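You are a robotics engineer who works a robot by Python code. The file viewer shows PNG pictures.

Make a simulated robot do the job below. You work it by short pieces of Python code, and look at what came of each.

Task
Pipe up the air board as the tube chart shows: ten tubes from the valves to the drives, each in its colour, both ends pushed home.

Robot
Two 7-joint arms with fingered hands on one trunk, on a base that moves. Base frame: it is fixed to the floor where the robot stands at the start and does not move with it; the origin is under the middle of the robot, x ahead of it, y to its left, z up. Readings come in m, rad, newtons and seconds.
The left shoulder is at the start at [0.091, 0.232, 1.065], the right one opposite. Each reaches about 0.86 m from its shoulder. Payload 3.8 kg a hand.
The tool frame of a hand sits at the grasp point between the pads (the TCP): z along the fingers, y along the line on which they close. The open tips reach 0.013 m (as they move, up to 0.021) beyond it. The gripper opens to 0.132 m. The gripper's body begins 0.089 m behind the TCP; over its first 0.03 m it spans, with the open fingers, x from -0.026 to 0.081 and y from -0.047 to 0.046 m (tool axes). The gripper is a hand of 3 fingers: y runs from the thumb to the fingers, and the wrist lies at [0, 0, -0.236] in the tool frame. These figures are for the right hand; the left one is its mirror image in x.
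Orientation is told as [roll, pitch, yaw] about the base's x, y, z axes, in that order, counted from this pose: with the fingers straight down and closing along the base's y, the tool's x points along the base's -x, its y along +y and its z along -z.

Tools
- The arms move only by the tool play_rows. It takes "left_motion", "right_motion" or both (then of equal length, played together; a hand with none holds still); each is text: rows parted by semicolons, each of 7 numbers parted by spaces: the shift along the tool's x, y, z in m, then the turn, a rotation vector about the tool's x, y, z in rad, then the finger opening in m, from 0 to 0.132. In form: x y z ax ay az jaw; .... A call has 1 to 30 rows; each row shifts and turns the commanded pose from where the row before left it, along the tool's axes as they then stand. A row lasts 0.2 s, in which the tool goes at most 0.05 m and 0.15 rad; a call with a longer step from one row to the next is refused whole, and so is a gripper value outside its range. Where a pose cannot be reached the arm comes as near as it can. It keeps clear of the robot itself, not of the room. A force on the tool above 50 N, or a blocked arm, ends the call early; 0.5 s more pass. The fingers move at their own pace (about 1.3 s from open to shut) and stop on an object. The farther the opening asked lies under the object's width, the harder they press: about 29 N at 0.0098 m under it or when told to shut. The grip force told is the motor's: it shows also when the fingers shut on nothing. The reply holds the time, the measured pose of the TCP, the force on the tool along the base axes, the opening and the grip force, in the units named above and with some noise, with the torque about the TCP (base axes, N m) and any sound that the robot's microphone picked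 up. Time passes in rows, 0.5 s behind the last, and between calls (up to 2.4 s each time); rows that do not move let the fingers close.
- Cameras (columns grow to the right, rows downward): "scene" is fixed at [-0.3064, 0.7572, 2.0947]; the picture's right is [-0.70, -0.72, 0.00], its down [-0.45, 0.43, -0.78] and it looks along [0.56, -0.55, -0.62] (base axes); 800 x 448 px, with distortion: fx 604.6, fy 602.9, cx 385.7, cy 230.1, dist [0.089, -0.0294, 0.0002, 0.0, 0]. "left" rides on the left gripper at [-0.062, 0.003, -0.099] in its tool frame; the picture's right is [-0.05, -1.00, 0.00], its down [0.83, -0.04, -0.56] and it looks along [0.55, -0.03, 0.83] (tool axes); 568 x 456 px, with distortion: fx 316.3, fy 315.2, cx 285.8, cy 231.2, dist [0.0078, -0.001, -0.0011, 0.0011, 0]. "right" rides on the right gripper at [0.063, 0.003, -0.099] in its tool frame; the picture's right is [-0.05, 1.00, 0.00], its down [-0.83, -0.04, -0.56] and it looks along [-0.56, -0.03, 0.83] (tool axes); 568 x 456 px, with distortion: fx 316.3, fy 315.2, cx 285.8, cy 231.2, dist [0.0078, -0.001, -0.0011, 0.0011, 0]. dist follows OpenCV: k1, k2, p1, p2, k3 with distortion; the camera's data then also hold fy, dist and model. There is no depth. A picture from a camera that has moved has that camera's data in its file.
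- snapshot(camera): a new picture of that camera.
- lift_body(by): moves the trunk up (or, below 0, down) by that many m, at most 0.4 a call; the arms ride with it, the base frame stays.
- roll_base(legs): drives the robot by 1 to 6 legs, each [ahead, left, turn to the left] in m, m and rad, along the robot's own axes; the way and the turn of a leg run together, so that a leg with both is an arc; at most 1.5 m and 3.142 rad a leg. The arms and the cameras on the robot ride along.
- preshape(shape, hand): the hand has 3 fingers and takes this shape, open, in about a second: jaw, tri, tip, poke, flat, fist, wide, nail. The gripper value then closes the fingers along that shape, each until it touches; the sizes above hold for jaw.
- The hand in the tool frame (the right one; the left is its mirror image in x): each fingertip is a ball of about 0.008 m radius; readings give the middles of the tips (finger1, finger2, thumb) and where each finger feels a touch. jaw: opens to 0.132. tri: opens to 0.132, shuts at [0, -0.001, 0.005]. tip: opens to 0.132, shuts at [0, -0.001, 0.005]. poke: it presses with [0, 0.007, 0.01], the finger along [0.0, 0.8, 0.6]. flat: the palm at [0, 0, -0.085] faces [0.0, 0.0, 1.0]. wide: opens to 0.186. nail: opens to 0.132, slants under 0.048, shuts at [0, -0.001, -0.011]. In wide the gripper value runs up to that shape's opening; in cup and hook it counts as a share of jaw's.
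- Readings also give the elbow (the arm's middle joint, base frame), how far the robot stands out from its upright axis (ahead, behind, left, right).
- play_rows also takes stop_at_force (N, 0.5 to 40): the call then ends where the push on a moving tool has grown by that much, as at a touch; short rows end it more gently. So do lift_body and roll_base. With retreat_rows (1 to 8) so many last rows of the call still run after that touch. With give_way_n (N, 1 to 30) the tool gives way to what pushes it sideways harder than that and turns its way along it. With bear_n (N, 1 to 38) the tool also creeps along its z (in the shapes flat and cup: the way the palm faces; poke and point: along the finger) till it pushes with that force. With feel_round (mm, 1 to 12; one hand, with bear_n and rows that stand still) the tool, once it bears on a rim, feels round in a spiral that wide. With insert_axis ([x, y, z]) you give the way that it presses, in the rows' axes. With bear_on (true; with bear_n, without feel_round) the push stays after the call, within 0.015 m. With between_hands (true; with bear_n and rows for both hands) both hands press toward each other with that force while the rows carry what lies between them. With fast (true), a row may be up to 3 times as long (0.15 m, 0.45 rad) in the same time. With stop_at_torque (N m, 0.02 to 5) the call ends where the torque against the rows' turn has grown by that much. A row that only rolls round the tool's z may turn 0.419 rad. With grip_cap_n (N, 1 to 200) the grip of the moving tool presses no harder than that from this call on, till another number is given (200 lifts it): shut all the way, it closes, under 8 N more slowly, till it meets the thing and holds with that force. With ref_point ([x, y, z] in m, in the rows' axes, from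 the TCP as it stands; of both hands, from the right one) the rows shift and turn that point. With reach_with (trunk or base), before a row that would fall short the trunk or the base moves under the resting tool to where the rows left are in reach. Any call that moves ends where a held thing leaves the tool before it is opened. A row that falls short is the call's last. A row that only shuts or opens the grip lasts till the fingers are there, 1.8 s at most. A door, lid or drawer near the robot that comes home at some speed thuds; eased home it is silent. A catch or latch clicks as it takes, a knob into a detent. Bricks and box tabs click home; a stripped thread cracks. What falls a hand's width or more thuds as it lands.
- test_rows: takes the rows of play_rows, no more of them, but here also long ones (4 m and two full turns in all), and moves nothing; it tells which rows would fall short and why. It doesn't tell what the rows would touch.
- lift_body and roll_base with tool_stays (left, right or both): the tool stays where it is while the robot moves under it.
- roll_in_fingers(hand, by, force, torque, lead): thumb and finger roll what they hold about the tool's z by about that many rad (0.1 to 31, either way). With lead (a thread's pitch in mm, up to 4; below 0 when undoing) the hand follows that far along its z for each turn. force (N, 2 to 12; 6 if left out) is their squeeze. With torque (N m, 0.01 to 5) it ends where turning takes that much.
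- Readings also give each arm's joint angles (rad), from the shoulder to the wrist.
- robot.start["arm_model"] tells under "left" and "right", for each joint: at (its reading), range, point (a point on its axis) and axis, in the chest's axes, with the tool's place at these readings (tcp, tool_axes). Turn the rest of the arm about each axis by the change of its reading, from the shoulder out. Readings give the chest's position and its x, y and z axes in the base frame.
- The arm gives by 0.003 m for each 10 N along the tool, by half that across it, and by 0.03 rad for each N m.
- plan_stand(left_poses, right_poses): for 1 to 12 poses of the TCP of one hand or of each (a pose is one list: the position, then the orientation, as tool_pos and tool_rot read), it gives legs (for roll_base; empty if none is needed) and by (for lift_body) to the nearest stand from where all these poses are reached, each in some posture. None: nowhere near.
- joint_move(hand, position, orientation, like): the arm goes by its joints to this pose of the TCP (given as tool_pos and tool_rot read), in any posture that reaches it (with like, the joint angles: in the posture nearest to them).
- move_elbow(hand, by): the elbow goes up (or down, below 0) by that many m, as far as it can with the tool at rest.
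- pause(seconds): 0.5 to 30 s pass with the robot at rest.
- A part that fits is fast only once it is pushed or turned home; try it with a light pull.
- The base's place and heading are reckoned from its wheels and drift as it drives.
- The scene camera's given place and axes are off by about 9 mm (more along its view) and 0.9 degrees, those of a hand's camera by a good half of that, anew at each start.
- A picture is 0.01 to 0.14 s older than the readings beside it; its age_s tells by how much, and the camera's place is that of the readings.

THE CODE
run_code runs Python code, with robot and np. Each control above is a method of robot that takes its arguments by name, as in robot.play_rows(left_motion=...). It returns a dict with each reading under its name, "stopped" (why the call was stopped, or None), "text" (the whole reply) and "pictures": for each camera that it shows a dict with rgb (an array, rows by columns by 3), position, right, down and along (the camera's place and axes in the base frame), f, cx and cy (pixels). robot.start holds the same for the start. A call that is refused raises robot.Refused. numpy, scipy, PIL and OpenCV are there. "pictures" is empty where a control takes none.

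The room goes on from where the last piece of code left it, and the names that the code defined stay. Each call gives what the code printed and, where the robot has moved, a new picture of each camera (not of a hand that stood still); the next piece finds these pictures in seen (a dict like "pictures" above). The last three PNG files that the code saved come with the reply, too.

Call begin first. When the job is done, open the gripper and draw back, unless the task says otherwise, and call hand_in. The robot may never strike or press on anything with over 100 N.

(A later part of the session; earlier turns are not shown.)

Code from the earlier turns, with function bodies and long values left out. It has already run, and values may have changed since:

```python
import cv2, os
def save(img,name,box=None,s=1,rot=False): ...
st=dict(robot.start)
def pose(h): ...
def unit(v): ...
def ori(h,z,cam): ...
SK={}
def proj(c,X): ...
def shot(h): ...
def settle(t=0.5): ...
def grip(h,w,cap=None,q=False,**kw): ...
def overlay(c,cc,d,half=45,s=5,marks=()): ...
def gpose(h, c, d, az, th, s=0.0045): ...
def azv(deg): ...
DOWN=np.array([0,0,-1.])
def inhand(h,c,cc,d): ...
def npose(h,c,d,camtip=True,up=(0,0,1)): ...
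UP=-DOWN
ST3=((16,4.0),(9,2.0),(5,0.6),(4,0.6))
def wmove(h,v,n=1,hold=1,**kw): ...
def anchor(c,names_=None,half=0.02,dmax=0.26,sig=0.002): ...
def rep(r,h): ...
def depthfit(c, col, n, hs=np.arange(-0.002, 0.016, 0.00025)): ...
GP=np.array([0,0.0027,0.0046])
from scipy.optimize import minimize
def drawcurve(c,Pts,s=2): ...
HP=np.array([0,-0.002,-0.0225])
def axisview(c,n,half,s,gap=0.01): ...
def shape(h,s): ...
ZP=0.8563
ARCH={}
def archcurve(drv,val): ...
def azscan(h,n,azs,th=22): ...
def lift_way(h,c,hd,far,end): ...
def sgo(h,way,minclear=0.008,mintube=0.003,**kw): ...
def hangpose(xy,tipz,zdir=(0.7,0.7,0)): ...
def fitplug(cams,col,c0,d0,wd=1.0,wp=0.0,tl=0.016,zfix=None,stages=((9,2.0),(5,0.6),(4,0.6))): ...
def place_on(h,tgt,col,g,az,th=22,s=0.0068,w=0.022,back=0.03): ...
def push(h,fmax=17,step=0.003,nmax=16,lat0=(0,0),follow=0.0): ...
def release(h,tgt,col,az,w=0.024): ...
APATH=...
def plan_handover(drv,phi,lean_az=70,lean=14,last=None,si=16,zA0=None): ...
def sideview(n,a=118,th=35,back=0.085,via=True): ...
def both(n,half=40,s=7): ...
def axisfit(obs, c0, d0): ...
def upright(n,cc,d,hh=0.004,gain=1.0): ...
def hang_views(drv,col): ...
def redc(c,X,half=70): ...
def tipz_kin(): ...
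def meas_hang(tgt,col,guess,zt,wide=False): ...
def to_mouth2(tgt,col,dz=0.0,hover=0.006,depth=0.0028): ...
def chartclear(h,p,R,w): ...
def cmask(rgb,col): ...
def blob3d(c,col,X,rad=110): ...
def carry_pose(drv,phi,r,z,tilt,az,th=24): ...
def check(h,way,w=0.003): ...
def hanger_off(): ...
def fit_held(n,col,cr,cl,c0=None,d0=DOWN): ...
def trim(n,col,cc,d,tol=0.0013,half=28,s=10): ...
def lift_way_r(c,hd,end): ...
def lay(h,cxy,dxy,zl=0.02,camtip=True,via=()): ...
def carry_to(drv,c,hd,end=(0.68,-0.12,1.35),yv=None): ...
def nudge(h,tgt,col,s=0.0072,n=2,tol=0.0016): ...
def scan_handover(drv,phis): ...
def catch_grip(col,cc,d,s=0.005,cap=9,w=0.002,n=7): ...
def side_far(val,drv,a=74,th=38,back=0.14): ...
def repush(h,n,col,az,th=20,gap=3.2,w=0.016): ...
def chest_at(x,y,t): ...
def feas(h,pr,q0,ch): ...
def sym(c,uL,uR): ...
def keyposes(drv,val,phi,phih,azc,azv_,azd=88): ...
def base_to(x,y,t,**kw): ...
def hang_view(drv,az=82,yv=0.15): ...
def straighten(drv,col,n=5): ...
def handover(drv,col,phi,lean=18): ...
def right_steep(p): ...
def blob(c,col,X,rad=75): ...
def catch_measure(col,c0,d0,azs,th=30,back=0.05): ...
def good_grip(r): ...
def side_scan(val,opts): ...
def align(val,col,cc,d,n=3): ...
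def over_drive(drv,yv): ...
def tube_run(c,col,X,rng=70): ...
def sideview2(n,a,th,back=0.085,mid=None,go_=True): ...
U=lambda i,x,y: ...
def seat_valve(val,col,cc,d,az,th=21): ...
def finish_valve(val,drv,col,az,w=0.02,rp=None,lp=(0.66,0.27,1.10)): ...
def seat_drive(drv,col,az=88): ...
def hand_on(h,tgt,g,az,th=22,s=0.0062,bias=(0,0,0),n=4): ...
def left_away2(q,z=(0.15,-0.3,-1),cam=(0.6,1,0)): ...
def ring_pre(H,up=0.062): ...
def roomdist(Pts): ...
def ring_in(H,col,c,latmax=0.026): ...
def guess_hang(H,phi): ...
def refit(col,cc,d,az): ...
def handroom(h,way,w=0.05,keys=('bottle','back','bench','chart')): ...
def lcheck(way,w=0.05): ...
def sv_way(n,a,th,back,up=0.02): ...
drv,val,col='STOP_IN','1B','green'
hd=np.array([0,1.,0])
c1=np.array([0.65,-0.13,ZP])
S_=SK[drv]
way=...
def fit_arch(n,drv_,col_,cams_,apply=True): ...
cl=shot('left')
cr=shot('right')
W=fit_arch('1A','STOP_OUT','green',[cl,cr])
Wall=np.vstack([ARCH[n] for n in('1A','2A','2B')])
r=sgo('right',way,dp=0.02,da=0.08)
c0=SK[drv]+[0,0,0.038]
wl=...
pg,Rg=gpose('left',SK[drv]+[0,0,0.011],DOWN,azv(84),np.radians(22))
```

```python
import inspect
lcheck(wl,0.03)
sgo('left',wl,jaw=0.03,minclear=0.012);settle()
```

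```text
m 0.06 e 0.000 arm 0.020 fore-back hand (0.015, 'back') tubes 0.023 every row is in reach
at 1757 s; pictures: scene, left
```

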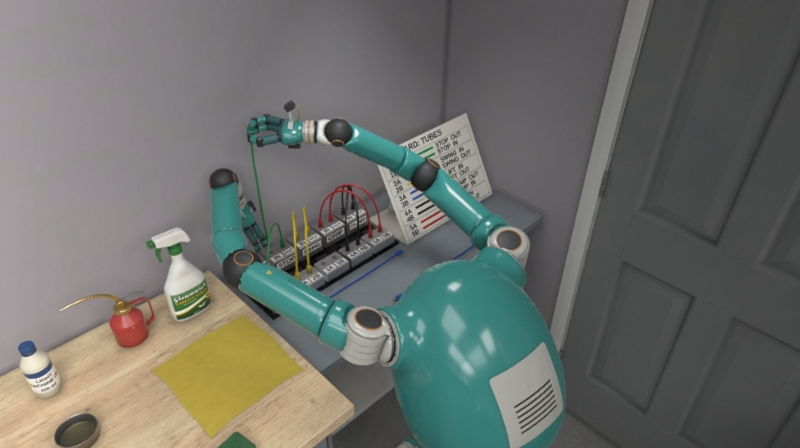

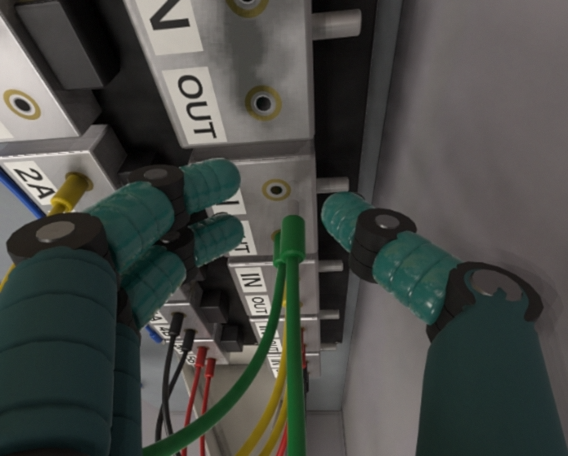

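```python
print(tipz_kin()-SK[drv][2])
c,cc,d,e=meas_hang(drv,col,SK[drv]+[0.006,0,0],tipz_kin(),True);print(np.round((cc+d*0.026-SK[drv])*1000,1),d,e,c['anch'])
save(overlay(c,cc,d,55,7,[SK[drv],SK['STOP_OUT']]),'a.png')
```

```text
0.012714050973050783
[ 9.9  0.8 12.7] [ 0.0147 -0.0101 -0.9998] 0.06191994387989251 3 rings dl=[ 2.1 -1.  -0.5] mm res 0.31 px
at 1757 s; pictures: a.png
```

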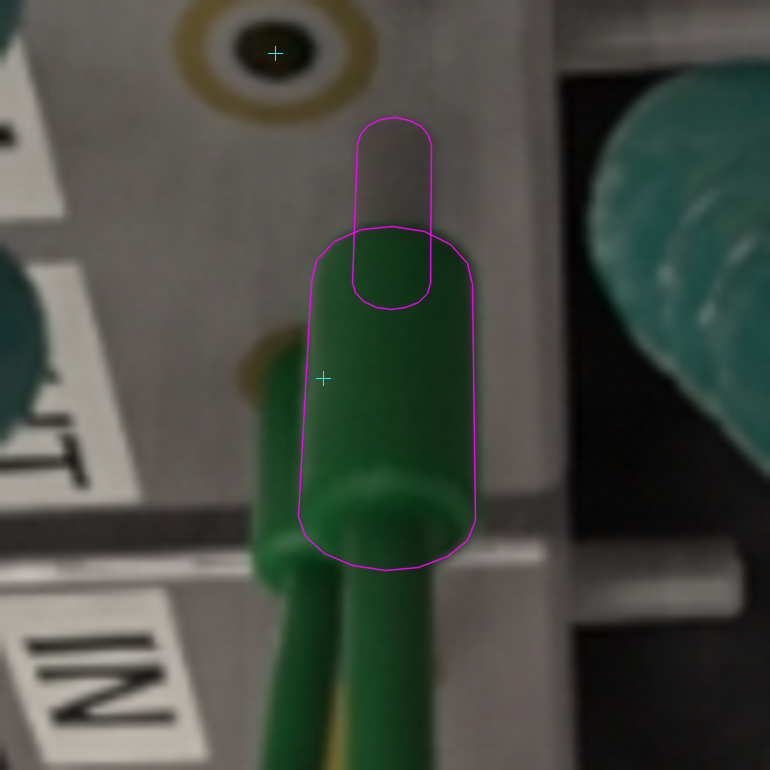

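```python
t=cc+d*0.026-SK[drv]
wmove('right',np.array([0,0,0.005])-t,4,1);settle(1)
c,cc,d,e=meas_hang(drv,col,SK[drv],tipz_kin());t=cc+d*0.026-SK[drv];print(np.round(t*1000,1),d,e,c['anch'])
save(overlay(c,cc,d,55,7,[SK[drv],SK['STOP_OUT']]),'a.png')
```

```text
[ 3.6 -0.3  5.5] [ 0.0134 -0.0032 -0.9999] 0.06588707336558834 3 rings dl=[ 2.2 -1.  -0.3] mm res 0.30 px
at 1759 s; pictures: scene, right, a.png
```

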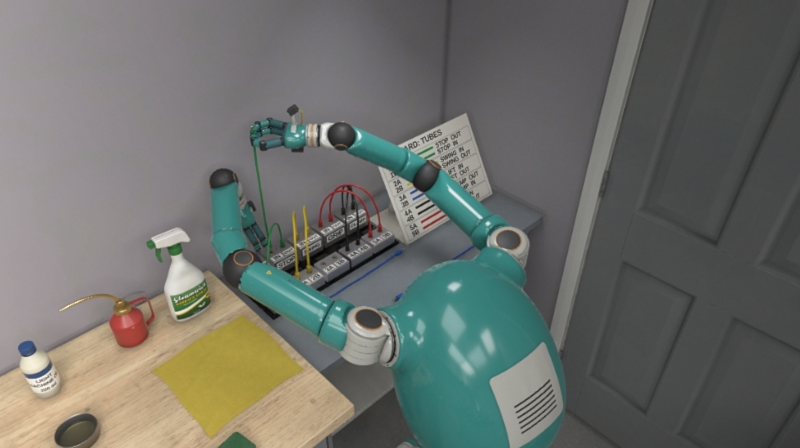

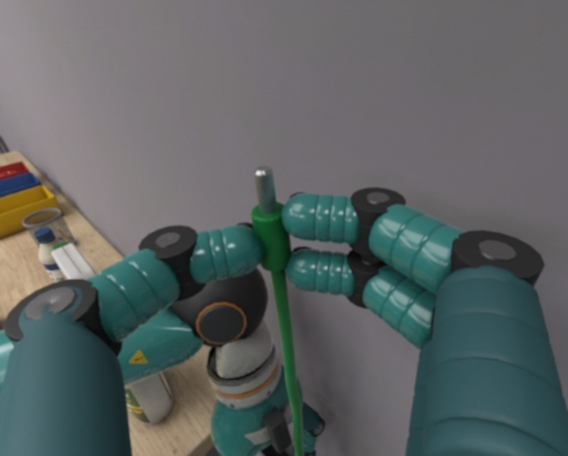

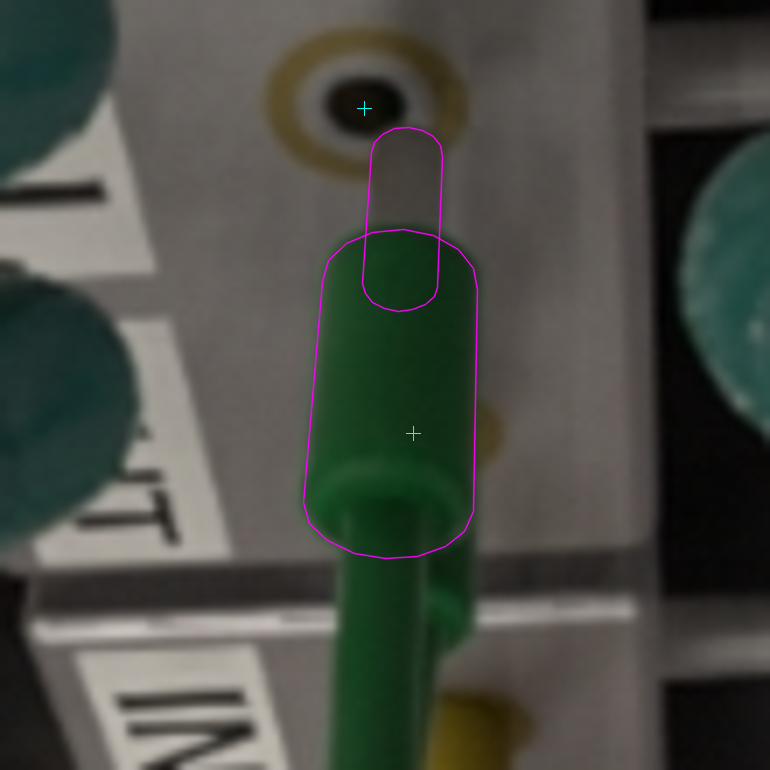

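```python
for it in range(3):
    wmove('right',np.array([0,0,0.005])-t,2,1);settle(1.2)
    c,cc,d,e=meas_hang(drv,col,SK[drv],tipz_kin());t=cc+d*0.026-SK[drv];print(np.round(t*1000,1),d,e,c['anch'])
    if np.linalg.norm(t[:2])<0.0011: break
im0=overlay(c,cc,d,55,4,[SK[drv]])
if np.linalg.norm(t[:2])<0.0016:
    wmove('right',[0,0,-(tipz_kin()-SK[drv][2]+0.0015)],4,2);settle()
    c,cc,d,e=meas_hang(drv,col,SK[drv],SK[drv][2]);t=cc+d*0.026-SK[drv]
    g,c2,d2=depthfit(c,col,drv);print(' down: tip if on top',np.round(t*1000,1),'gap if in mouth %.1f'%g,d2,tipz_kin()-SK[drv][2])
    save(np.hstack([im0,overlay(c,cc,d,55,4,[SK[drv]]),overlay(c,c2,d2,55,4,[SK[drv]])]),'a.png')
else: save(im0,'a.png')
```

```text
[-1.1 -0.4  4.7] [ 0.0091 -0.0002 -1.    ] 0.059830381333932946 3 rings dl=[ 2.1 -1.  -0.5] mm res 0.30 px
[-2.   0.9  4.6] [-0.0003 -0.0113 -0.9999] 0.061124046012209894 3 rings dl=[ 2.1 -1.1 -0.5] mm res 0.31 px
[-3.3 -0.7  4. ] [-0.0074 -0.0043 -1.    ] 0.059843985670937266 3 rings dl=[ 2.1 -1.1 -0.5] mm res 0.30 px
at 1765 s; pictures: scene, a.png
```

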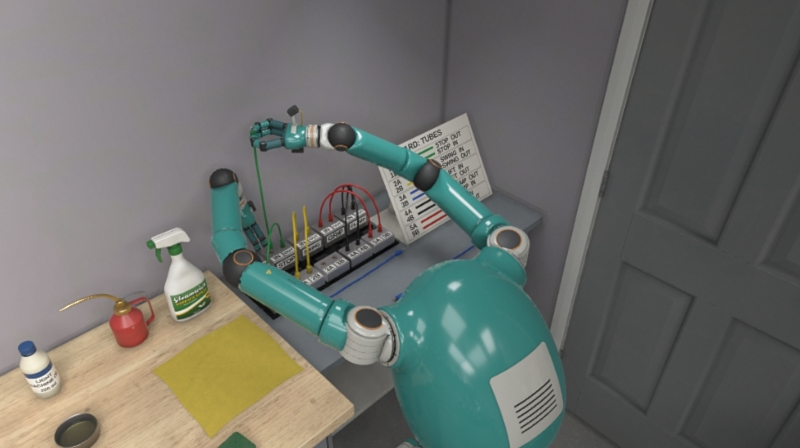

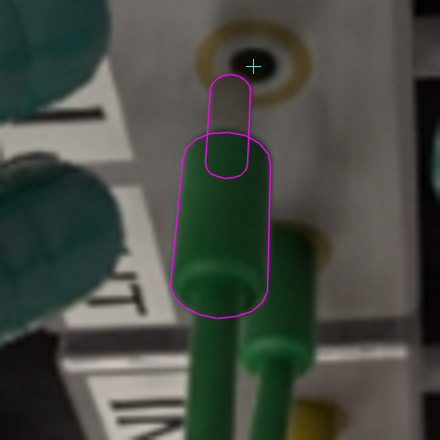

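```python
for it in range(4):
    settle(0.8)
    c,cc,d,e=meas_hang(drv,col,SK[drv],tipz_kin());t=cc+d*0.026-SK[drv];print(np.round(t*1000,1),d,pose('right')[0])
save(overlay(c,cc,d,55,4,[SK[drv]]),'a.png')
```

```text
[-3.1 -0.8  4. ] [-0.0054 -0.0038 -1.    ] [0.9449 0.0666 1.3072]
[-3.1 -0.8  4. ] [-0.0054 -0.0039 -1.    ] [0.9449 0.0666 1.3072]
[-2.8 -1.   4. ] [-0.0097 -0.0019 -1.    ] [0.9449 0.0666 1.3072]
[-2.3 -1.2  4. ] [-0.0057 -0.0017 -1.    ] [0.9449 0.0666 1.3072]
at 1769 s; pictures: scene, a.png
```

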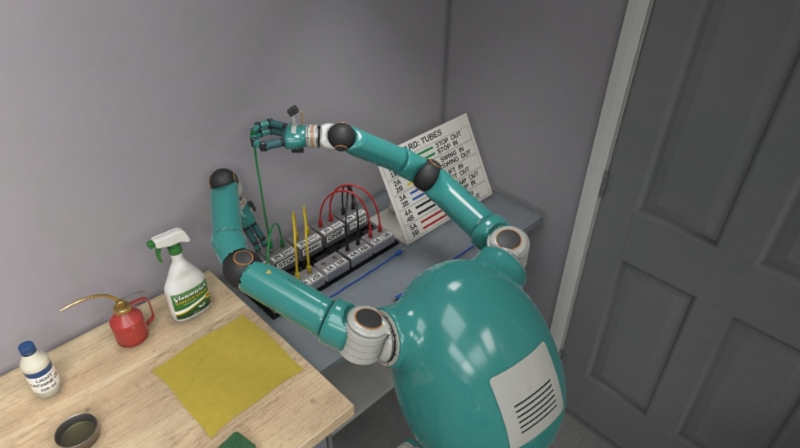

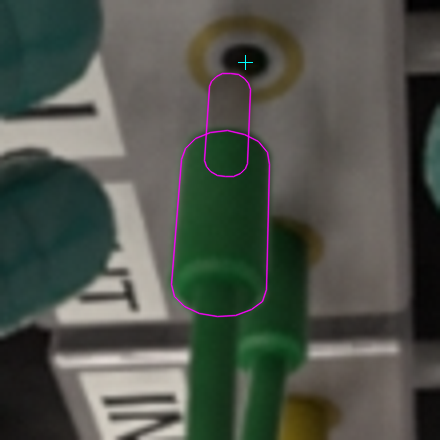

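```python
def swing(n=6):
    cs=[]
    for it in range(n): cs.append(shot('left'))
    ts=[]
    for c in cs:
        c=anchor(c);g=SK[drv].copy();g[2]=tipz_kin()+0.026
        cc,d,e=fitplug([c],col,g,DOWN,zfix=g[2],wd=6,stages=((14,4.0),)+ST3);ts.append(cc+d*0.026-SK[drv])
    ts=np.array(ts);print(np.round(ts[:,:2].T*1000,1));return ts
settle(4);t0=st['time'] if 'time' in st else None
ts=swing(8);print(t0,st.get('time'),ts.mean(0))
```

```text
[[-0.6 -0.5 -0.5 -0.6 -0.5 -0.5 -0.5 -0.5]
 [-1.  -1.  -1.  -1.  -1.  -1.  -1.  -1. ]]
None None [-0.0005 -0.001   0.004 ]
at 1773 s; pictures: scene
```

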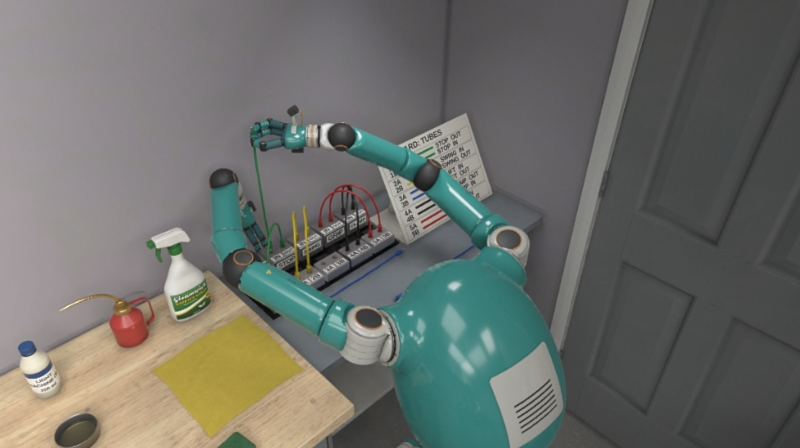

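```python
T=[]
for p_ in (0.5,0.6,0.9):
    settle(p_);T.append(swing(1)[0])
t=np.mean(T,0);print(t)
if np.ptp(np.array(T)[:,:2],axis=0).max()<0.0025:
    wmove('right',[-t[0],-t[1],-(tipz_kin()-SK[drv][2]+0.0015)],5,2);settle()
    c,cc,d,e=meas_hang(drv,col,SK[drv],SK[drv][2]);t=cc+d*0.026-SK[drv]
    g,c2,d2=depthfit(c,col,drv);print(' down: tip if on top',np.round(t*1000,1),'gap if in mouth %.1f'%g,d2,tipz_kin()-SK[drv][2])
    save(np.hstack([overlay(c,cc,d,55,5,[SK[drv]]),overlay(c,c2,d2,55,5,[SK[drv]])]),'a.png')
```

```text
[[-0.6]
 [-1. ]]
[[-0.6]
 [-1. ]]
[[-0.5]
 [-1. ]]
[-0.0005 -0.001   0.004 ]
 down: tip if on top [ 0.2  0.6 -0. ] gap if in mouth 14.2 [-0.0132  0.0017 -0.9999] -9.395084396990327e-05
at 1777 s; pictures: scene, right, a.png
```

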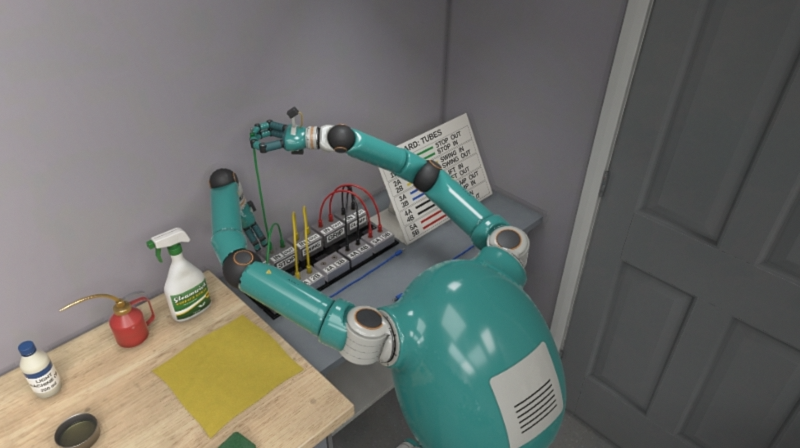

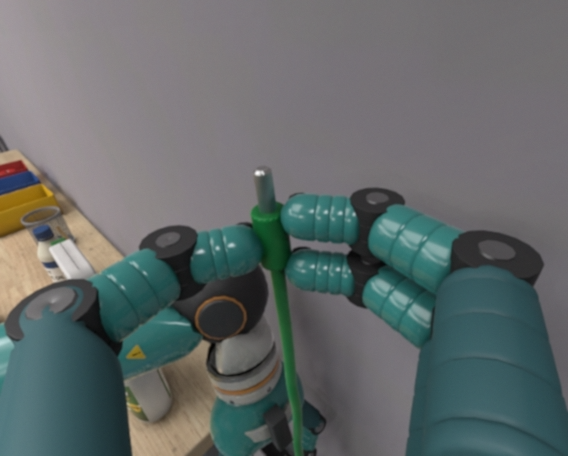

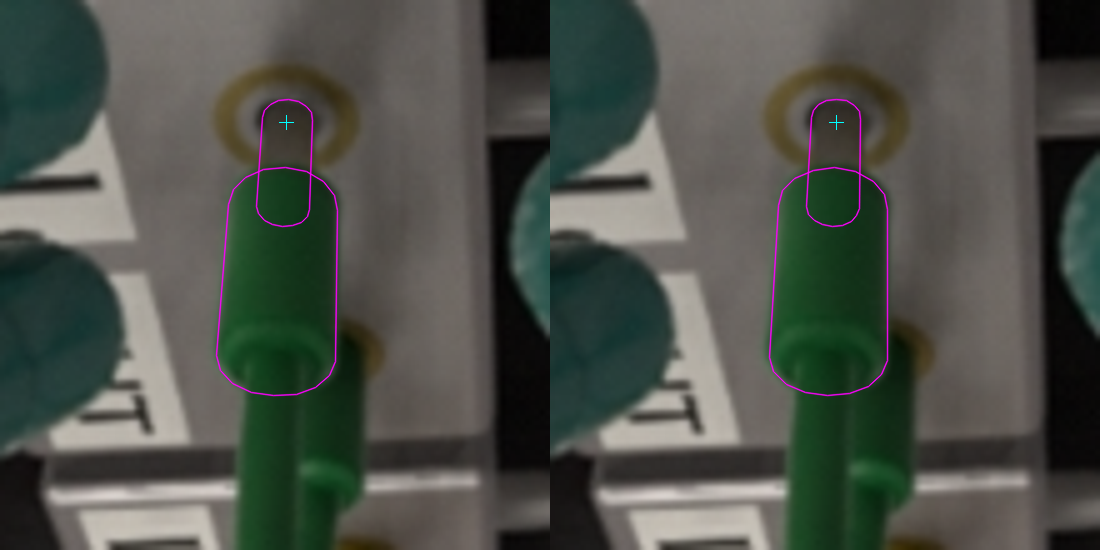

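```python
wmove('right',[0,0,-0.0015],2,2);settle()
c=anchor(shot('left'));g,c2,d2=depthfit(c,col,drv);print('gap %.1f'%g,d2,tipz_kin()-SK[drv][2])
save(overlay(c,c2,d2,55,5,[SK[drv]]),'a.png')
for az in (80,84,88):
  for th in (18,22):
    c0=SK[drv]+[0,0,0.0134+0.011];pg,Rg=gpose('left',c0,DOWN,azv(az),np.radians(th),0.0062)
    print(az,th,end=' ');lcheck([(pg+azv(az)*0.03+[0,0,0.006],Rg),(pg,Rg),(pg-[0,0,0.022],Rg)],0.022)
```

```text
gap 13.4 [-0.0092  0.0012 -1.    ] -0.0015110764280439337
80 18 m 0.38 e 0.000 arm 0.016 fore-back hand (0.016, 'back') tubes 0.012 every row is in reach
80 22 m 0.37 e 0.000 arm 0.013 fore-back hand (0.016, 'back') tubes 0.017 every row is in reach
84 18 m 0.41 e 0.000 arm 0.023 fore-back hand (0.019, 'back') tubes 0.010 every row is in reach
84 22 m 0.38 e 0.000 arm 0.021 fore-back hand (0.019, 'back') tubes 0.015 every row is in reach
88 18 m 0.39 e 0.000 arm 0.026 fore-back hand (0.021, 'back') tubes 0.008 every row is in reach
88 22 m 0.40 e 0.000 arm 0.026 fore-back hand (0.021, 'back') tubes 0.013 every row is in reach
at 1778 s; pictures: scene, a.png
```

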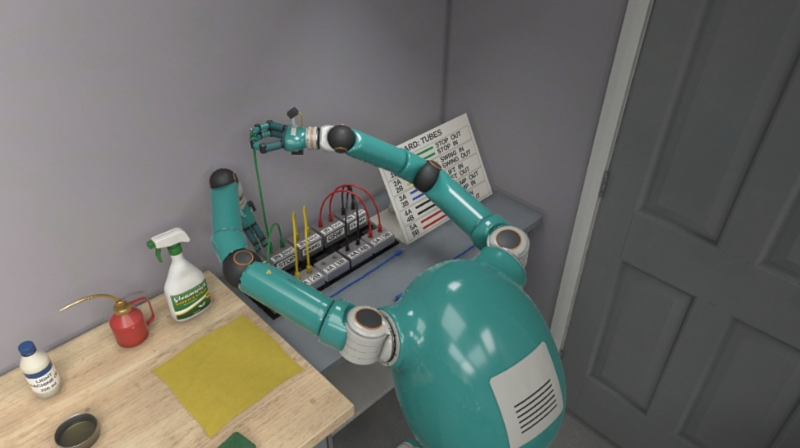

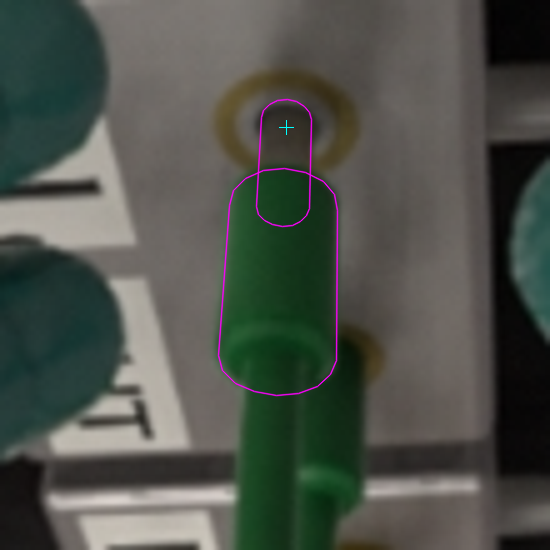

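```python
az=86
im,g=place_on('left',drv,col,13.4,az,s=0.0062)
c=hand_on('left',drv,13.4,az,bias=(0.0006,0,0))
save(np.hstack([axisview(c,drv,55,6,0.0134)]),'a.png')
```

```text
hand error [ 0.4 -1.8 -1.4] gap 14.6 [ 0.0143  0.0051 -0.9999] 1 rings dl=[ 2.7 -2.3  1.8] mm res 0.04 px
 hand error [-0.2 -1.8 -1.3] 1 rings dl=[ 2.7 -2.3  1.8] mm res 0.04 px
 hand error [-0.3 -0.1  0.9] 2 rings dl=[ 1.9 -2.1  1.9] mm res 0.10 px
at 1786 s; pictures: scene, left, a.png
```

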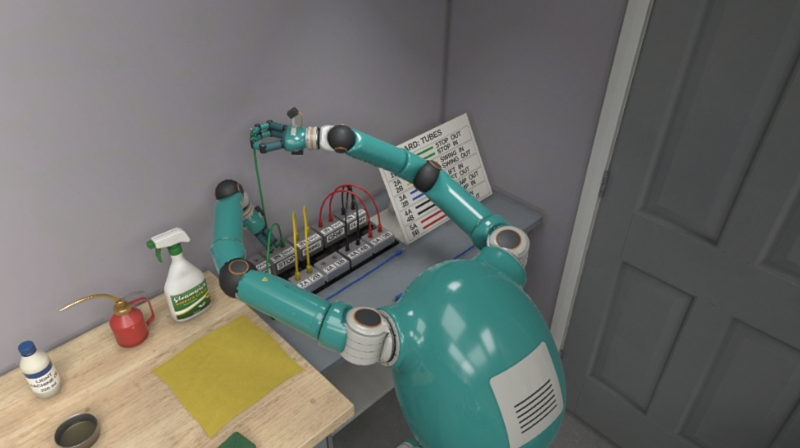

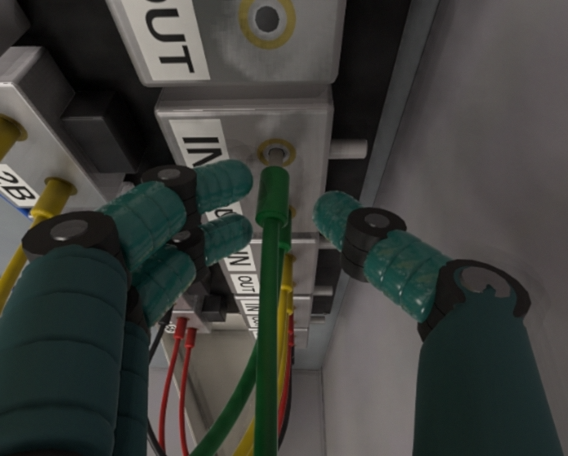

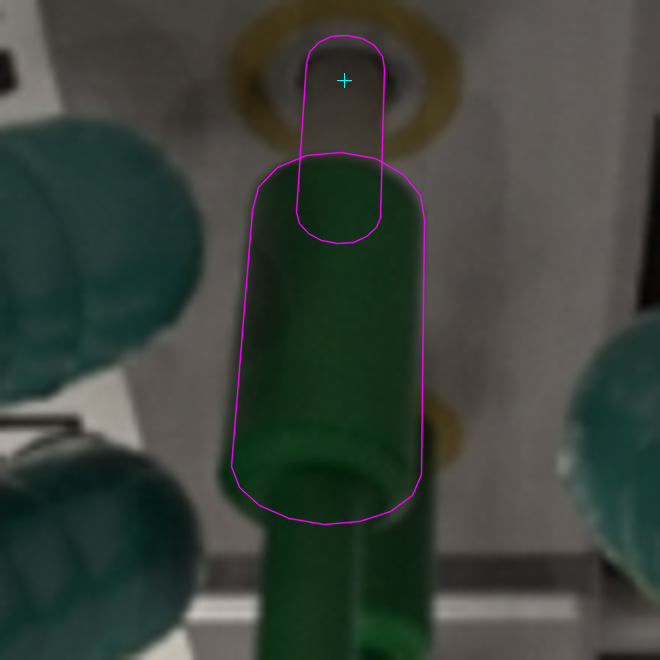

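```python
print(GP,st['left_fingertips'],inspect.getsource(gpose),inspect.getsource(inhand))
print(inhand('left',c,SK[drv]+[0,0,0.0134+0.011+0.0062],DOWN))
```

```text
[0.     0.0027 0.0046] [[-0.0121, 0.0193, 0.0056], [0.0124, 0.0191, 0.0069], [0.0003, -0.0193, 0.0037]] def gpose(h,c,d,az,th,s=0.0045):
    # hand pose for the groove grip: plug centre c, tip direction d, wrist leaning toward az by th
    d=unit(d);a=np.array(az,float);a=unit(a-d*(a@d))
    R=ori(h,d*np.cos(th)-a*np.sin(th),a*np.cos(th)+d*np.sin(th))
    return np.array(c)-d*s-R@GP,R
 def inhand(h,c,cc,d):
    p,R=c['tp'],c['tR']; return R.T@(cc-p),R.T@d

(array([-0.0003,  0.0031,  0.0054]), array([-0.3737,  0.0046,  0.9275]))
at 1786 s; pictures: none, as the robot has not moved
```

```python
sn=seat_drive(drv,col,az);print(sn)
```

```text
p [0.9485 0.0631 0.945 ] F [-0.22, 0.46, 0.12] w 0.0026 g 7.0   [[-0.0068, 0.0064, 0.0067], [0.0058, 0.0061, 0.0036], [-0.0009, -0.0024, 0.0039]]
 gripped gap 14.5 [ 0.0371  0.0005 -0.9993]
 push -2:4N, -6:4N, -5:5N, -9:7N, -9:10N, -10:14N, -10:16N, -13:17N, -17:16N snap | side [-0.7  0.3] w 3.1
 final gap 1.7 [-0.0209 -0.0304 -0.9993] 1 rings dl=[ 1.5 -1.3  0.9] mm res 0.02 px
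True
at 1801 s; pictures: scene, right, left, b.png
```

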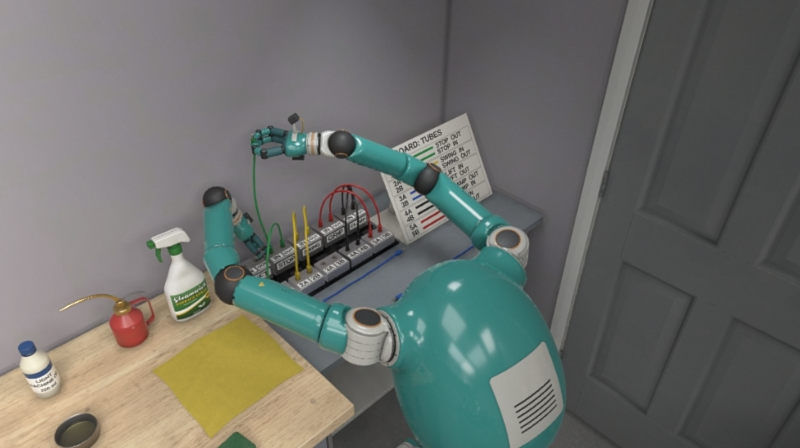

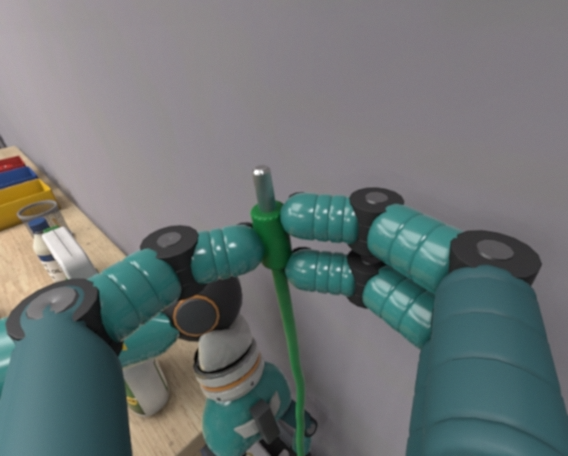

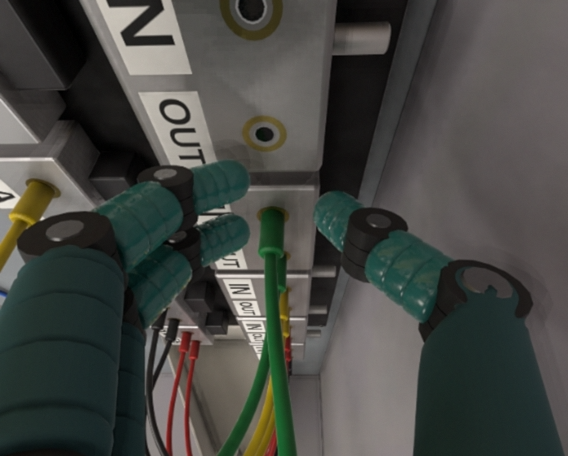

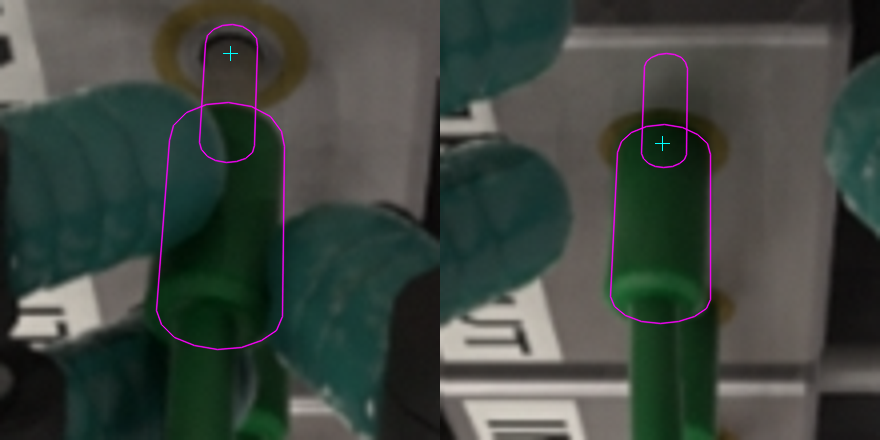

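```python
c=anchor(shot('left'));print(c['anch'])
c2=dict(c);c2['rgb']=np.clip(c['rgb'].astype(float)*2.0,0,255).astype(np.uint8)
save(np.hstack([axisview(c2,drv,40,7,0.0),axisview(c2,drv,40,7,0.0017)]),'a.png')
```

```text
1 rings dl=[ 1.6 -1.3  0.9] mm res 0.02 px
at 1801 s; pictures: a.png
```

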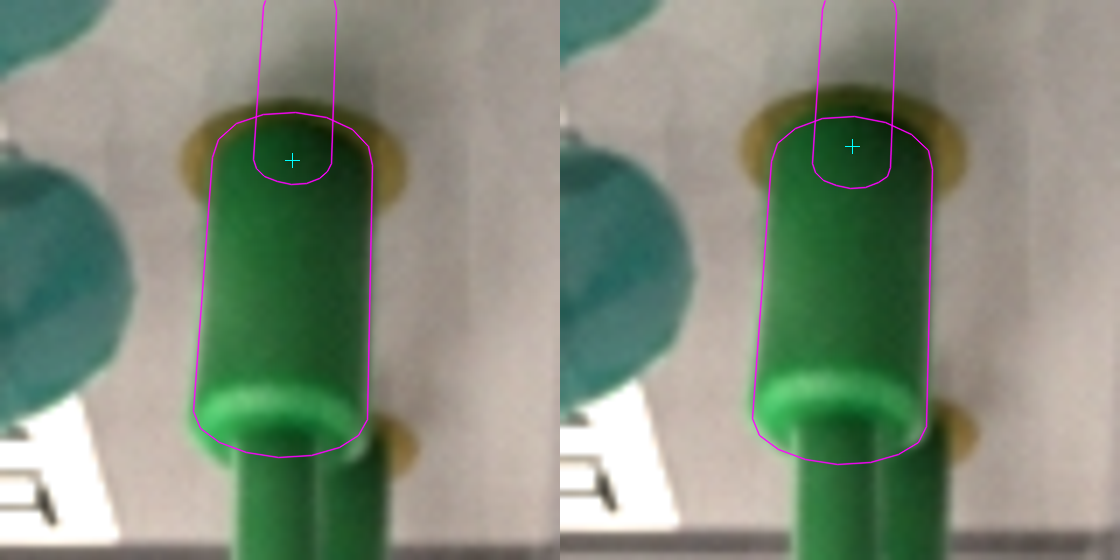

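```python
grip('left',0.018,q=True)
im,g=place_on('left',drv,col,1.5,az,th=22,s=0.0085,w=0.018,back=0.006)
c=anchor(shot('left'));save(np.hstack([im]),'a.png');print(c['anch'])
```

```text
hand error [ 0.4 -0.1 -0.8] gap 5.1 [-0.0513 -0.284  -0.9575] 1 rings dl=[ 1.1 -3.1  1.1] mm res 0.02 px
1 rings dl=[ 1.  -3.1  1.1] mm res 0.02 px
at 1808 s; pictures: scene, left, a.png
```

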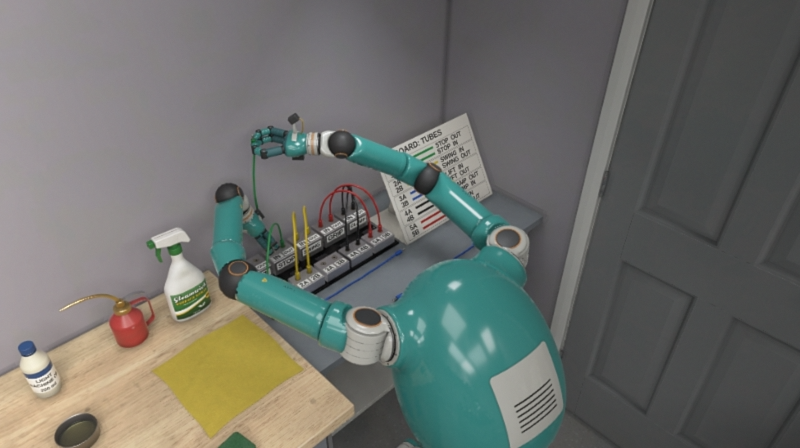

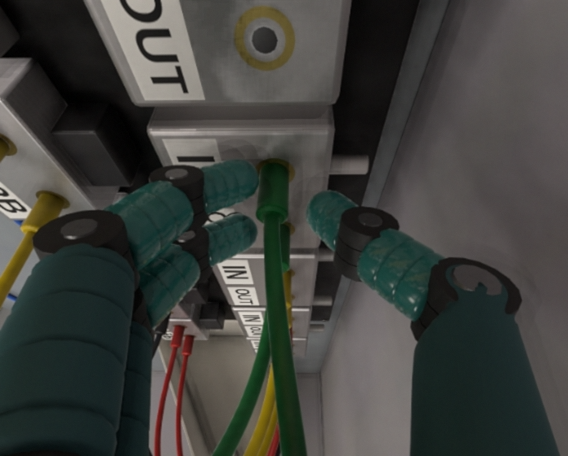

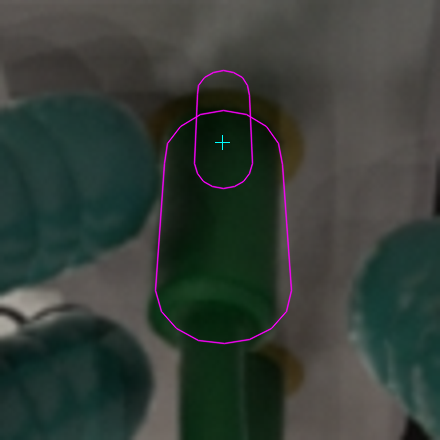

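```python
r=grip('left',0.001,cap=12,q=True);r=grip('left',0.001,q=True);rep(r,'left');print(r['left_fingertips'])
sn=push('left',fmax=17,nmax=8)
im,g=release('left',drv,col,az)
c=anchor(shot('left'));c2=dict(c);c2['rgb']=np.clip(c['rgb'].astype(float)*2.0,0,255).astype(np.uint8)
save(np.hstack([axisview(c2,drv,40,7,0.0),axisview(c2,drv,40,7,0.0017)]),'a.png')
```

```text
p [0.9492 0.0638 0.9344] F [-1.06, -0.29, -0.39] w 0.0023 g 8.6   [[-0.0066, 0.0071, 0.0101], [0.006, 0.0061, 0.004], [0.0003, -0.0028, 0.0037]]
[[-0.0118, 0.0103, 0.006], [0.0116, 0.0087, 0.0047], [-0.0002, -0.0088, 0.0039]]
 push -1:4N, -1:7N, -3:12N, -3:15N, -4:19N, -5:22N | side [ 1.4 -0.5] w 2.7
 final gap 1.3 [-0.0186 -0.0278 -0.9994] 1 rings dl=[ 1.8 -3.   2. ] mm res 0.02 px
at 1819 s; pictures: scene, left, a.png
```

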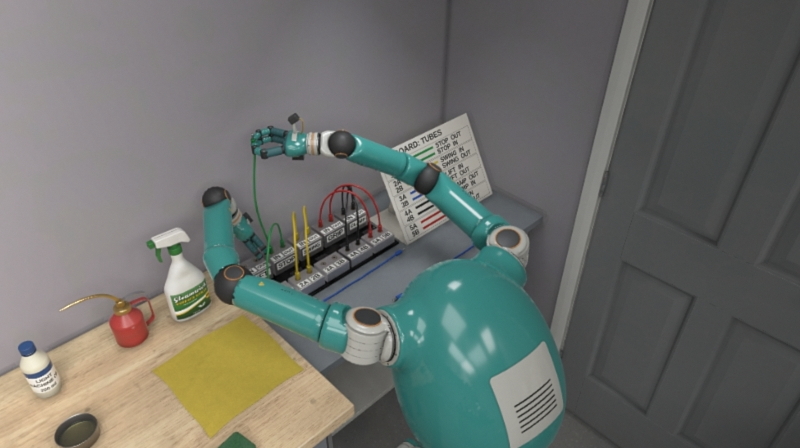

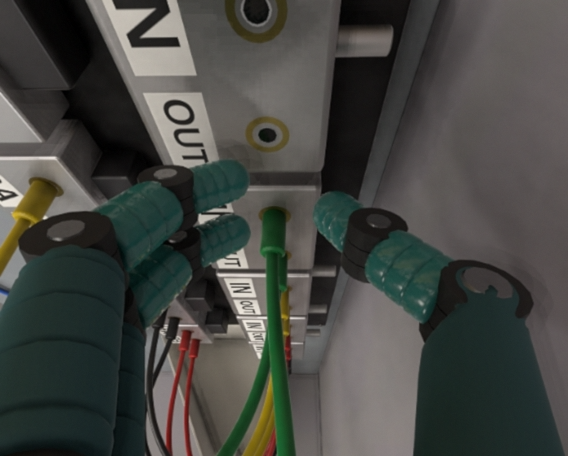

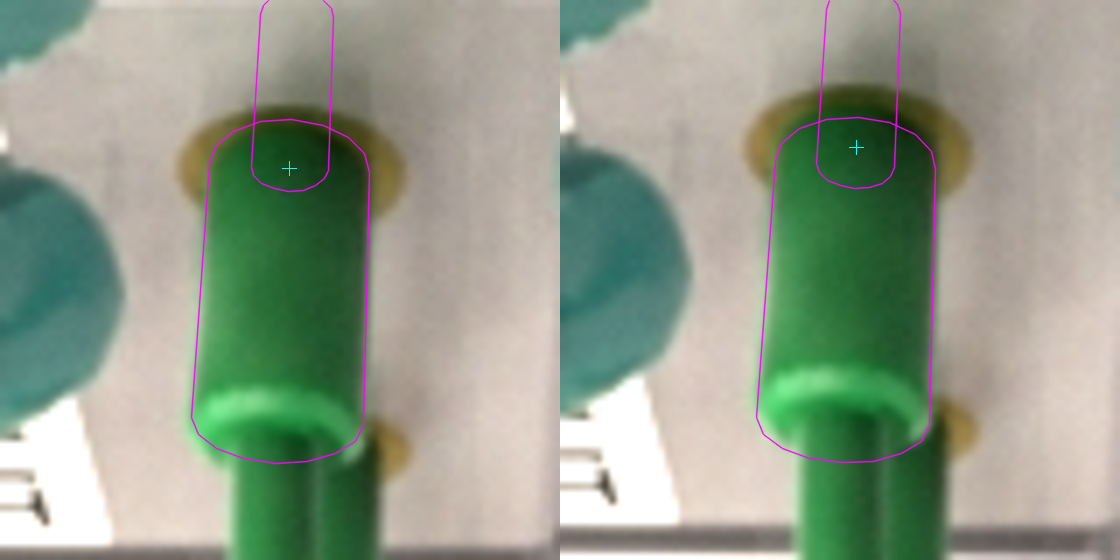

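```python
p,R=pose('left');q=np.array([0.93,0.17,1.13]);way=[(p+[0,0.02,0.04],R),(q,ori('left',(0.15,-0.3,-1),(0.6,1,0)))]
lcheck(way,0.05)
print(APATH,HP);print({k:(np.round(np.array(v)[:,2].max(),3)) for k,v in ARCH.items()})
scan_handover(drv,(118,122,126,130,135))
```

```text
m 0.20 e 0.000 arm 0.019 fore-bottle hand (0.016, 'back') tubes 0.031 every row is in reach
[(0.03, 0.35, 80), (0.07, 0.341, 67), (0.12, 0.321, 53), (0.17, 0.287, 36), (0.21, 0.24, 16), (0.23, 0.18, -7), (0.23, 0.13, -27), (0.215, 0.095, -43)] [ 0.     -0.002  -0.0225]
{'4A': np.float64(1.045), '4B': np.float64(1.059), '5B': np.float64(1.053), '5A': np.float64(1.053), '2B': np.float64(1.053), '2A': np.float64(1.053), '1A': np.float64(1.045)}
track right margin 0.37 err 0.0000 clear 0.065 cam-bench [ 2.19 -0.   -1.42  1.3  -0.   -1.2   0.95] [ 0.65 -0.15  1.06]
118 right hand would fall short: row 5, 6, 7, 8 (row 5: the arm would meet the other arm; short by 0.062 (np.float64(0.0456082905147583), '1A at z0.98 toolz -68') (np.float64(0.006800607980040208), '1A at z1.04 toolz 4')
track right margin 0.44 err 0.0000 clear 0.065 cam-bench [ 2.17  0.07 -1.42  1.42 -0.02 -1.18  0.95] [ 0.66 -0.17  1.06]
122 right hand would fall short: row 5, 6, 7, 8 (row 5: the arm would meet the other arm; short by 0.052 (np.float64(0.03934019270901866), '1A at z0.98 toolz -56') (np.float64(0.005712428243026444), '1A at z1.04 toolz 4')
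track right margin 0.51 err 0.0000 clear 0.065 cam-bench [ 2.15  0.13 -1.41  1.53 -0.04 -1.15  0.94] [ 0.67 -0.19  1.06]
126 right hand would fall short: row 5, 6, 7, 8 (row 5: the arm would meet the other arm; short by 0.039 (np.float64(0.03379824391020343), '1A at z0.98 toolz -45') (np.float64(0.005849147107286945), '1A at z1.04 toolz 4')
track right margin 0.57 err 0.0000 clear 0.067 cam-bench [ 2.12  0.19 -1.41  1.62 -0.05 -1.11  0.93] [ 0.68 -0.22  1.06]
130 right hand would fall short: row 5, 6, 7, 8 (row 5: the arm would meet the other arm; short by 0.014 (np.float64(0.028879157302309656), '1A at z0.98 toolz -45') (np.float64(0.007264611105438574), '1A at z1.04 toolz 4')
track right margin 0.64 err 0.0000 clear 0.074 cam-bench [ 2.09  0.27 -1.39  1.73 -0.07 -1.04  0.92] [ 0.68 -0.24  1.05]
135 every row is in reach (np.float64(0.026783606809075718), '1A at z0.98 toolz -45') (np.float64(0.0104221242548058), '1A at z1.04 toolz 4')
at 1819 s; pictures: scene
```

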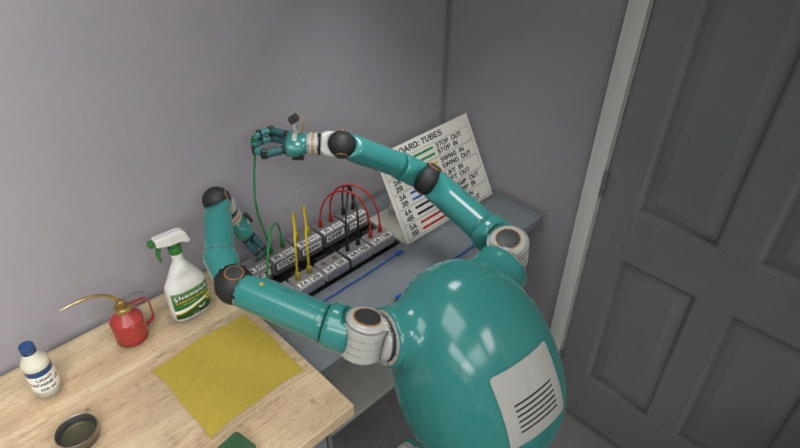

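```python
left_away2([0.93,0.17,1.14]);settle()
scan_handover(drv,(126,130,135,140,145));print(st['left_elbow'] if 'left_elbow' in st else [k for k in st if 'elbow' in k])
```

```text
track left margin 0.18 err 0.0000 clear 0.019 fore-bottle [ 2.47  1.18 -1.36  0.9  -1.18  1.83 -0.09] [0.65 0.31 1.21]
track left margin 0.18 err 0.0000 clear 0.019 fore-bottle [ 2.47  1.18 -1.36  0.9  -1.18  1.83 -0.09] [0.65 0.31 1.21]
tubes (np.float64(0.030569785362426233), '1A at z1.04 toolz -39')
Traceback (most recent call last):
  File "code248", line 1, in <module>
    left_away2([0.93,0.17,1.14]);settle()
    ~~~~~~~~~~^^^^^^^^^^^^^^^^^^
  File "code216", line 3, in left_away2
    sgo('left',way,jaw=0.05,mintube=-0.002,minclear=0.02)
    ~~~^^^^^^^^^^^^^^^^^^^^^^^^^^^^^^^^^^^^^^^^^^^^^^^^^^
  File "code79", line 9, in sgo
    if e>0.004 or cl[0]<minclear or tc[0]<mintube: track(h,way);print('tubes',tc);raise RuntimeError('path not safe')
                                                                                  ^^^^^^^^^^^^^^^^^^^^^^^^^^^^^^^^^^^
RuntimeError: path not safe
at 1819 s; pictures: none, as the robot has not moved
```

```python
p,R=pose('left');q=np.array([0.93,0.16,1.14]);way=[(p+[0,0.008,0.05],R),(q,ori('left',(0.15,-0.3,-1),(0.6,1,0)))]
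lcheck(way,0.04)
sgo('left',way,jaw=0.04,minclear=0.015);settle()
scan_handover(drv,(126,130,135,140,145))
```

```text
m 0.19 e 0.000 arm 0.027 fore-bottle hand (0.018, 'back') tubes 0.023 every row is in reach
track right margin 0.51 err 0.0000 clear 0.065 cam-bench [ 2.15  0.13 -1.41  1.53 -0.04 -1.15  0.94] [ 0.67 -0.19  1.06]
126 every row is in reach (np.float64(0.033798243910204084), '1A at z0.98 toolz -45') (np.float64(0.005849147107286945), '1A at z1.04 toolz 4')
track right margin 0.57 err 0.0000 clear 0.067 cam-bench [ 2.12  0.19 -1.41  1.62 -0.05 -1.11  0.93] [ 0.68 -0.22  1.06]
130 every row is in reach (np.float64(0.02887915730230978), '1A at z0.98 toolz -45') (np.float64(0.007264611105438574), '1A at z1.04 toolz 4')
track right margin 0.64 err 0.0000 clear 0.074 cam-bench [ 2.09  0.27 -1.39  1.73 -0.07 -1.04  0.92] [ 0.68 -0.24  1.05]
135 every row is in reach (np.float64(0.026783606809076016), '1A at z0.98 toolz -45') (np.float64(0.0104221242548058), '1A at z1.04 toolz 4')
track right margin 0.69 err 0.0000 clear 0.077 upper-chart [ 2.05  0.35 -1.37  1.82 -0.09 -0.96  0.89] [ 0.69 -0.27  1.05]
140 every row is in reach (np.float64(0.02973479334954424), '1A at z0.98 toolz -45') (np.float64(0.014368085404040925), '1A at z1.04 toolz 4')
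track right margin 0.61 err 0.0000 clear 0.065 upper-chart [ 2.    0.42 -1.35  1.89 -0.09 -0.86  0.85] [ 0.69 -0.3   1.04]
145 every row is in reach (np.float64(0.03675969799934202), '1A at z0.99 toolz -45') (np.float64(0.01847185557159017), '1A at z1.04 toolz 4')
at 1821 s; pictures: scene, left
```

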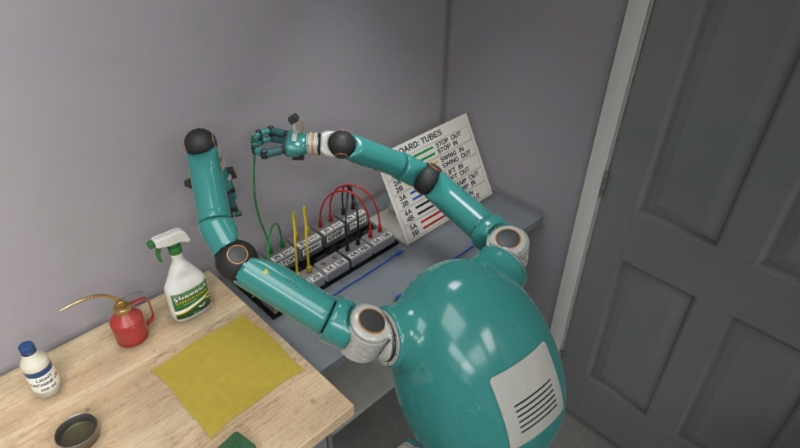

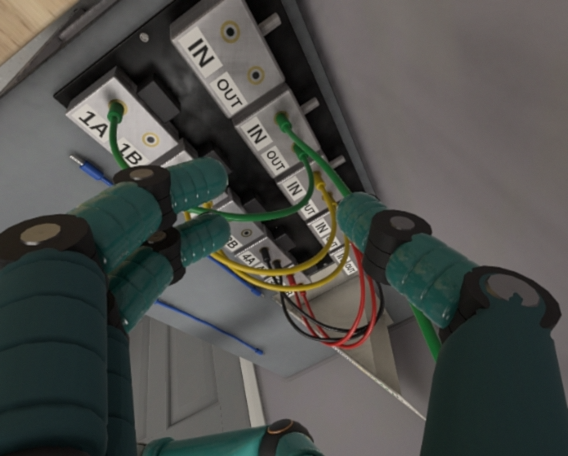

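```python
phi=140;H=plan_handover(drv,phi,lean=18)
sgo('right',H['wayA'],dp=0.02,da=0.08);settle()
print(pose('left')[0],handroom('left',[pose('left')],0.132))
shape('left','nail');grip('left',0.045,q=True)
c=ring_pre(H)
```

```text
[0.9278 0.1571 1.1427] (0.027, 'back')
track left margin 0.04 err 0.0001 clear 0.027 cam-back [ 2.51  1.03 -1.52  0.8  -0.95  1.93 -1.7 ] [0.67 0.26 1.22]
at 1837 s; pictures: scene, right, left, a.png
```

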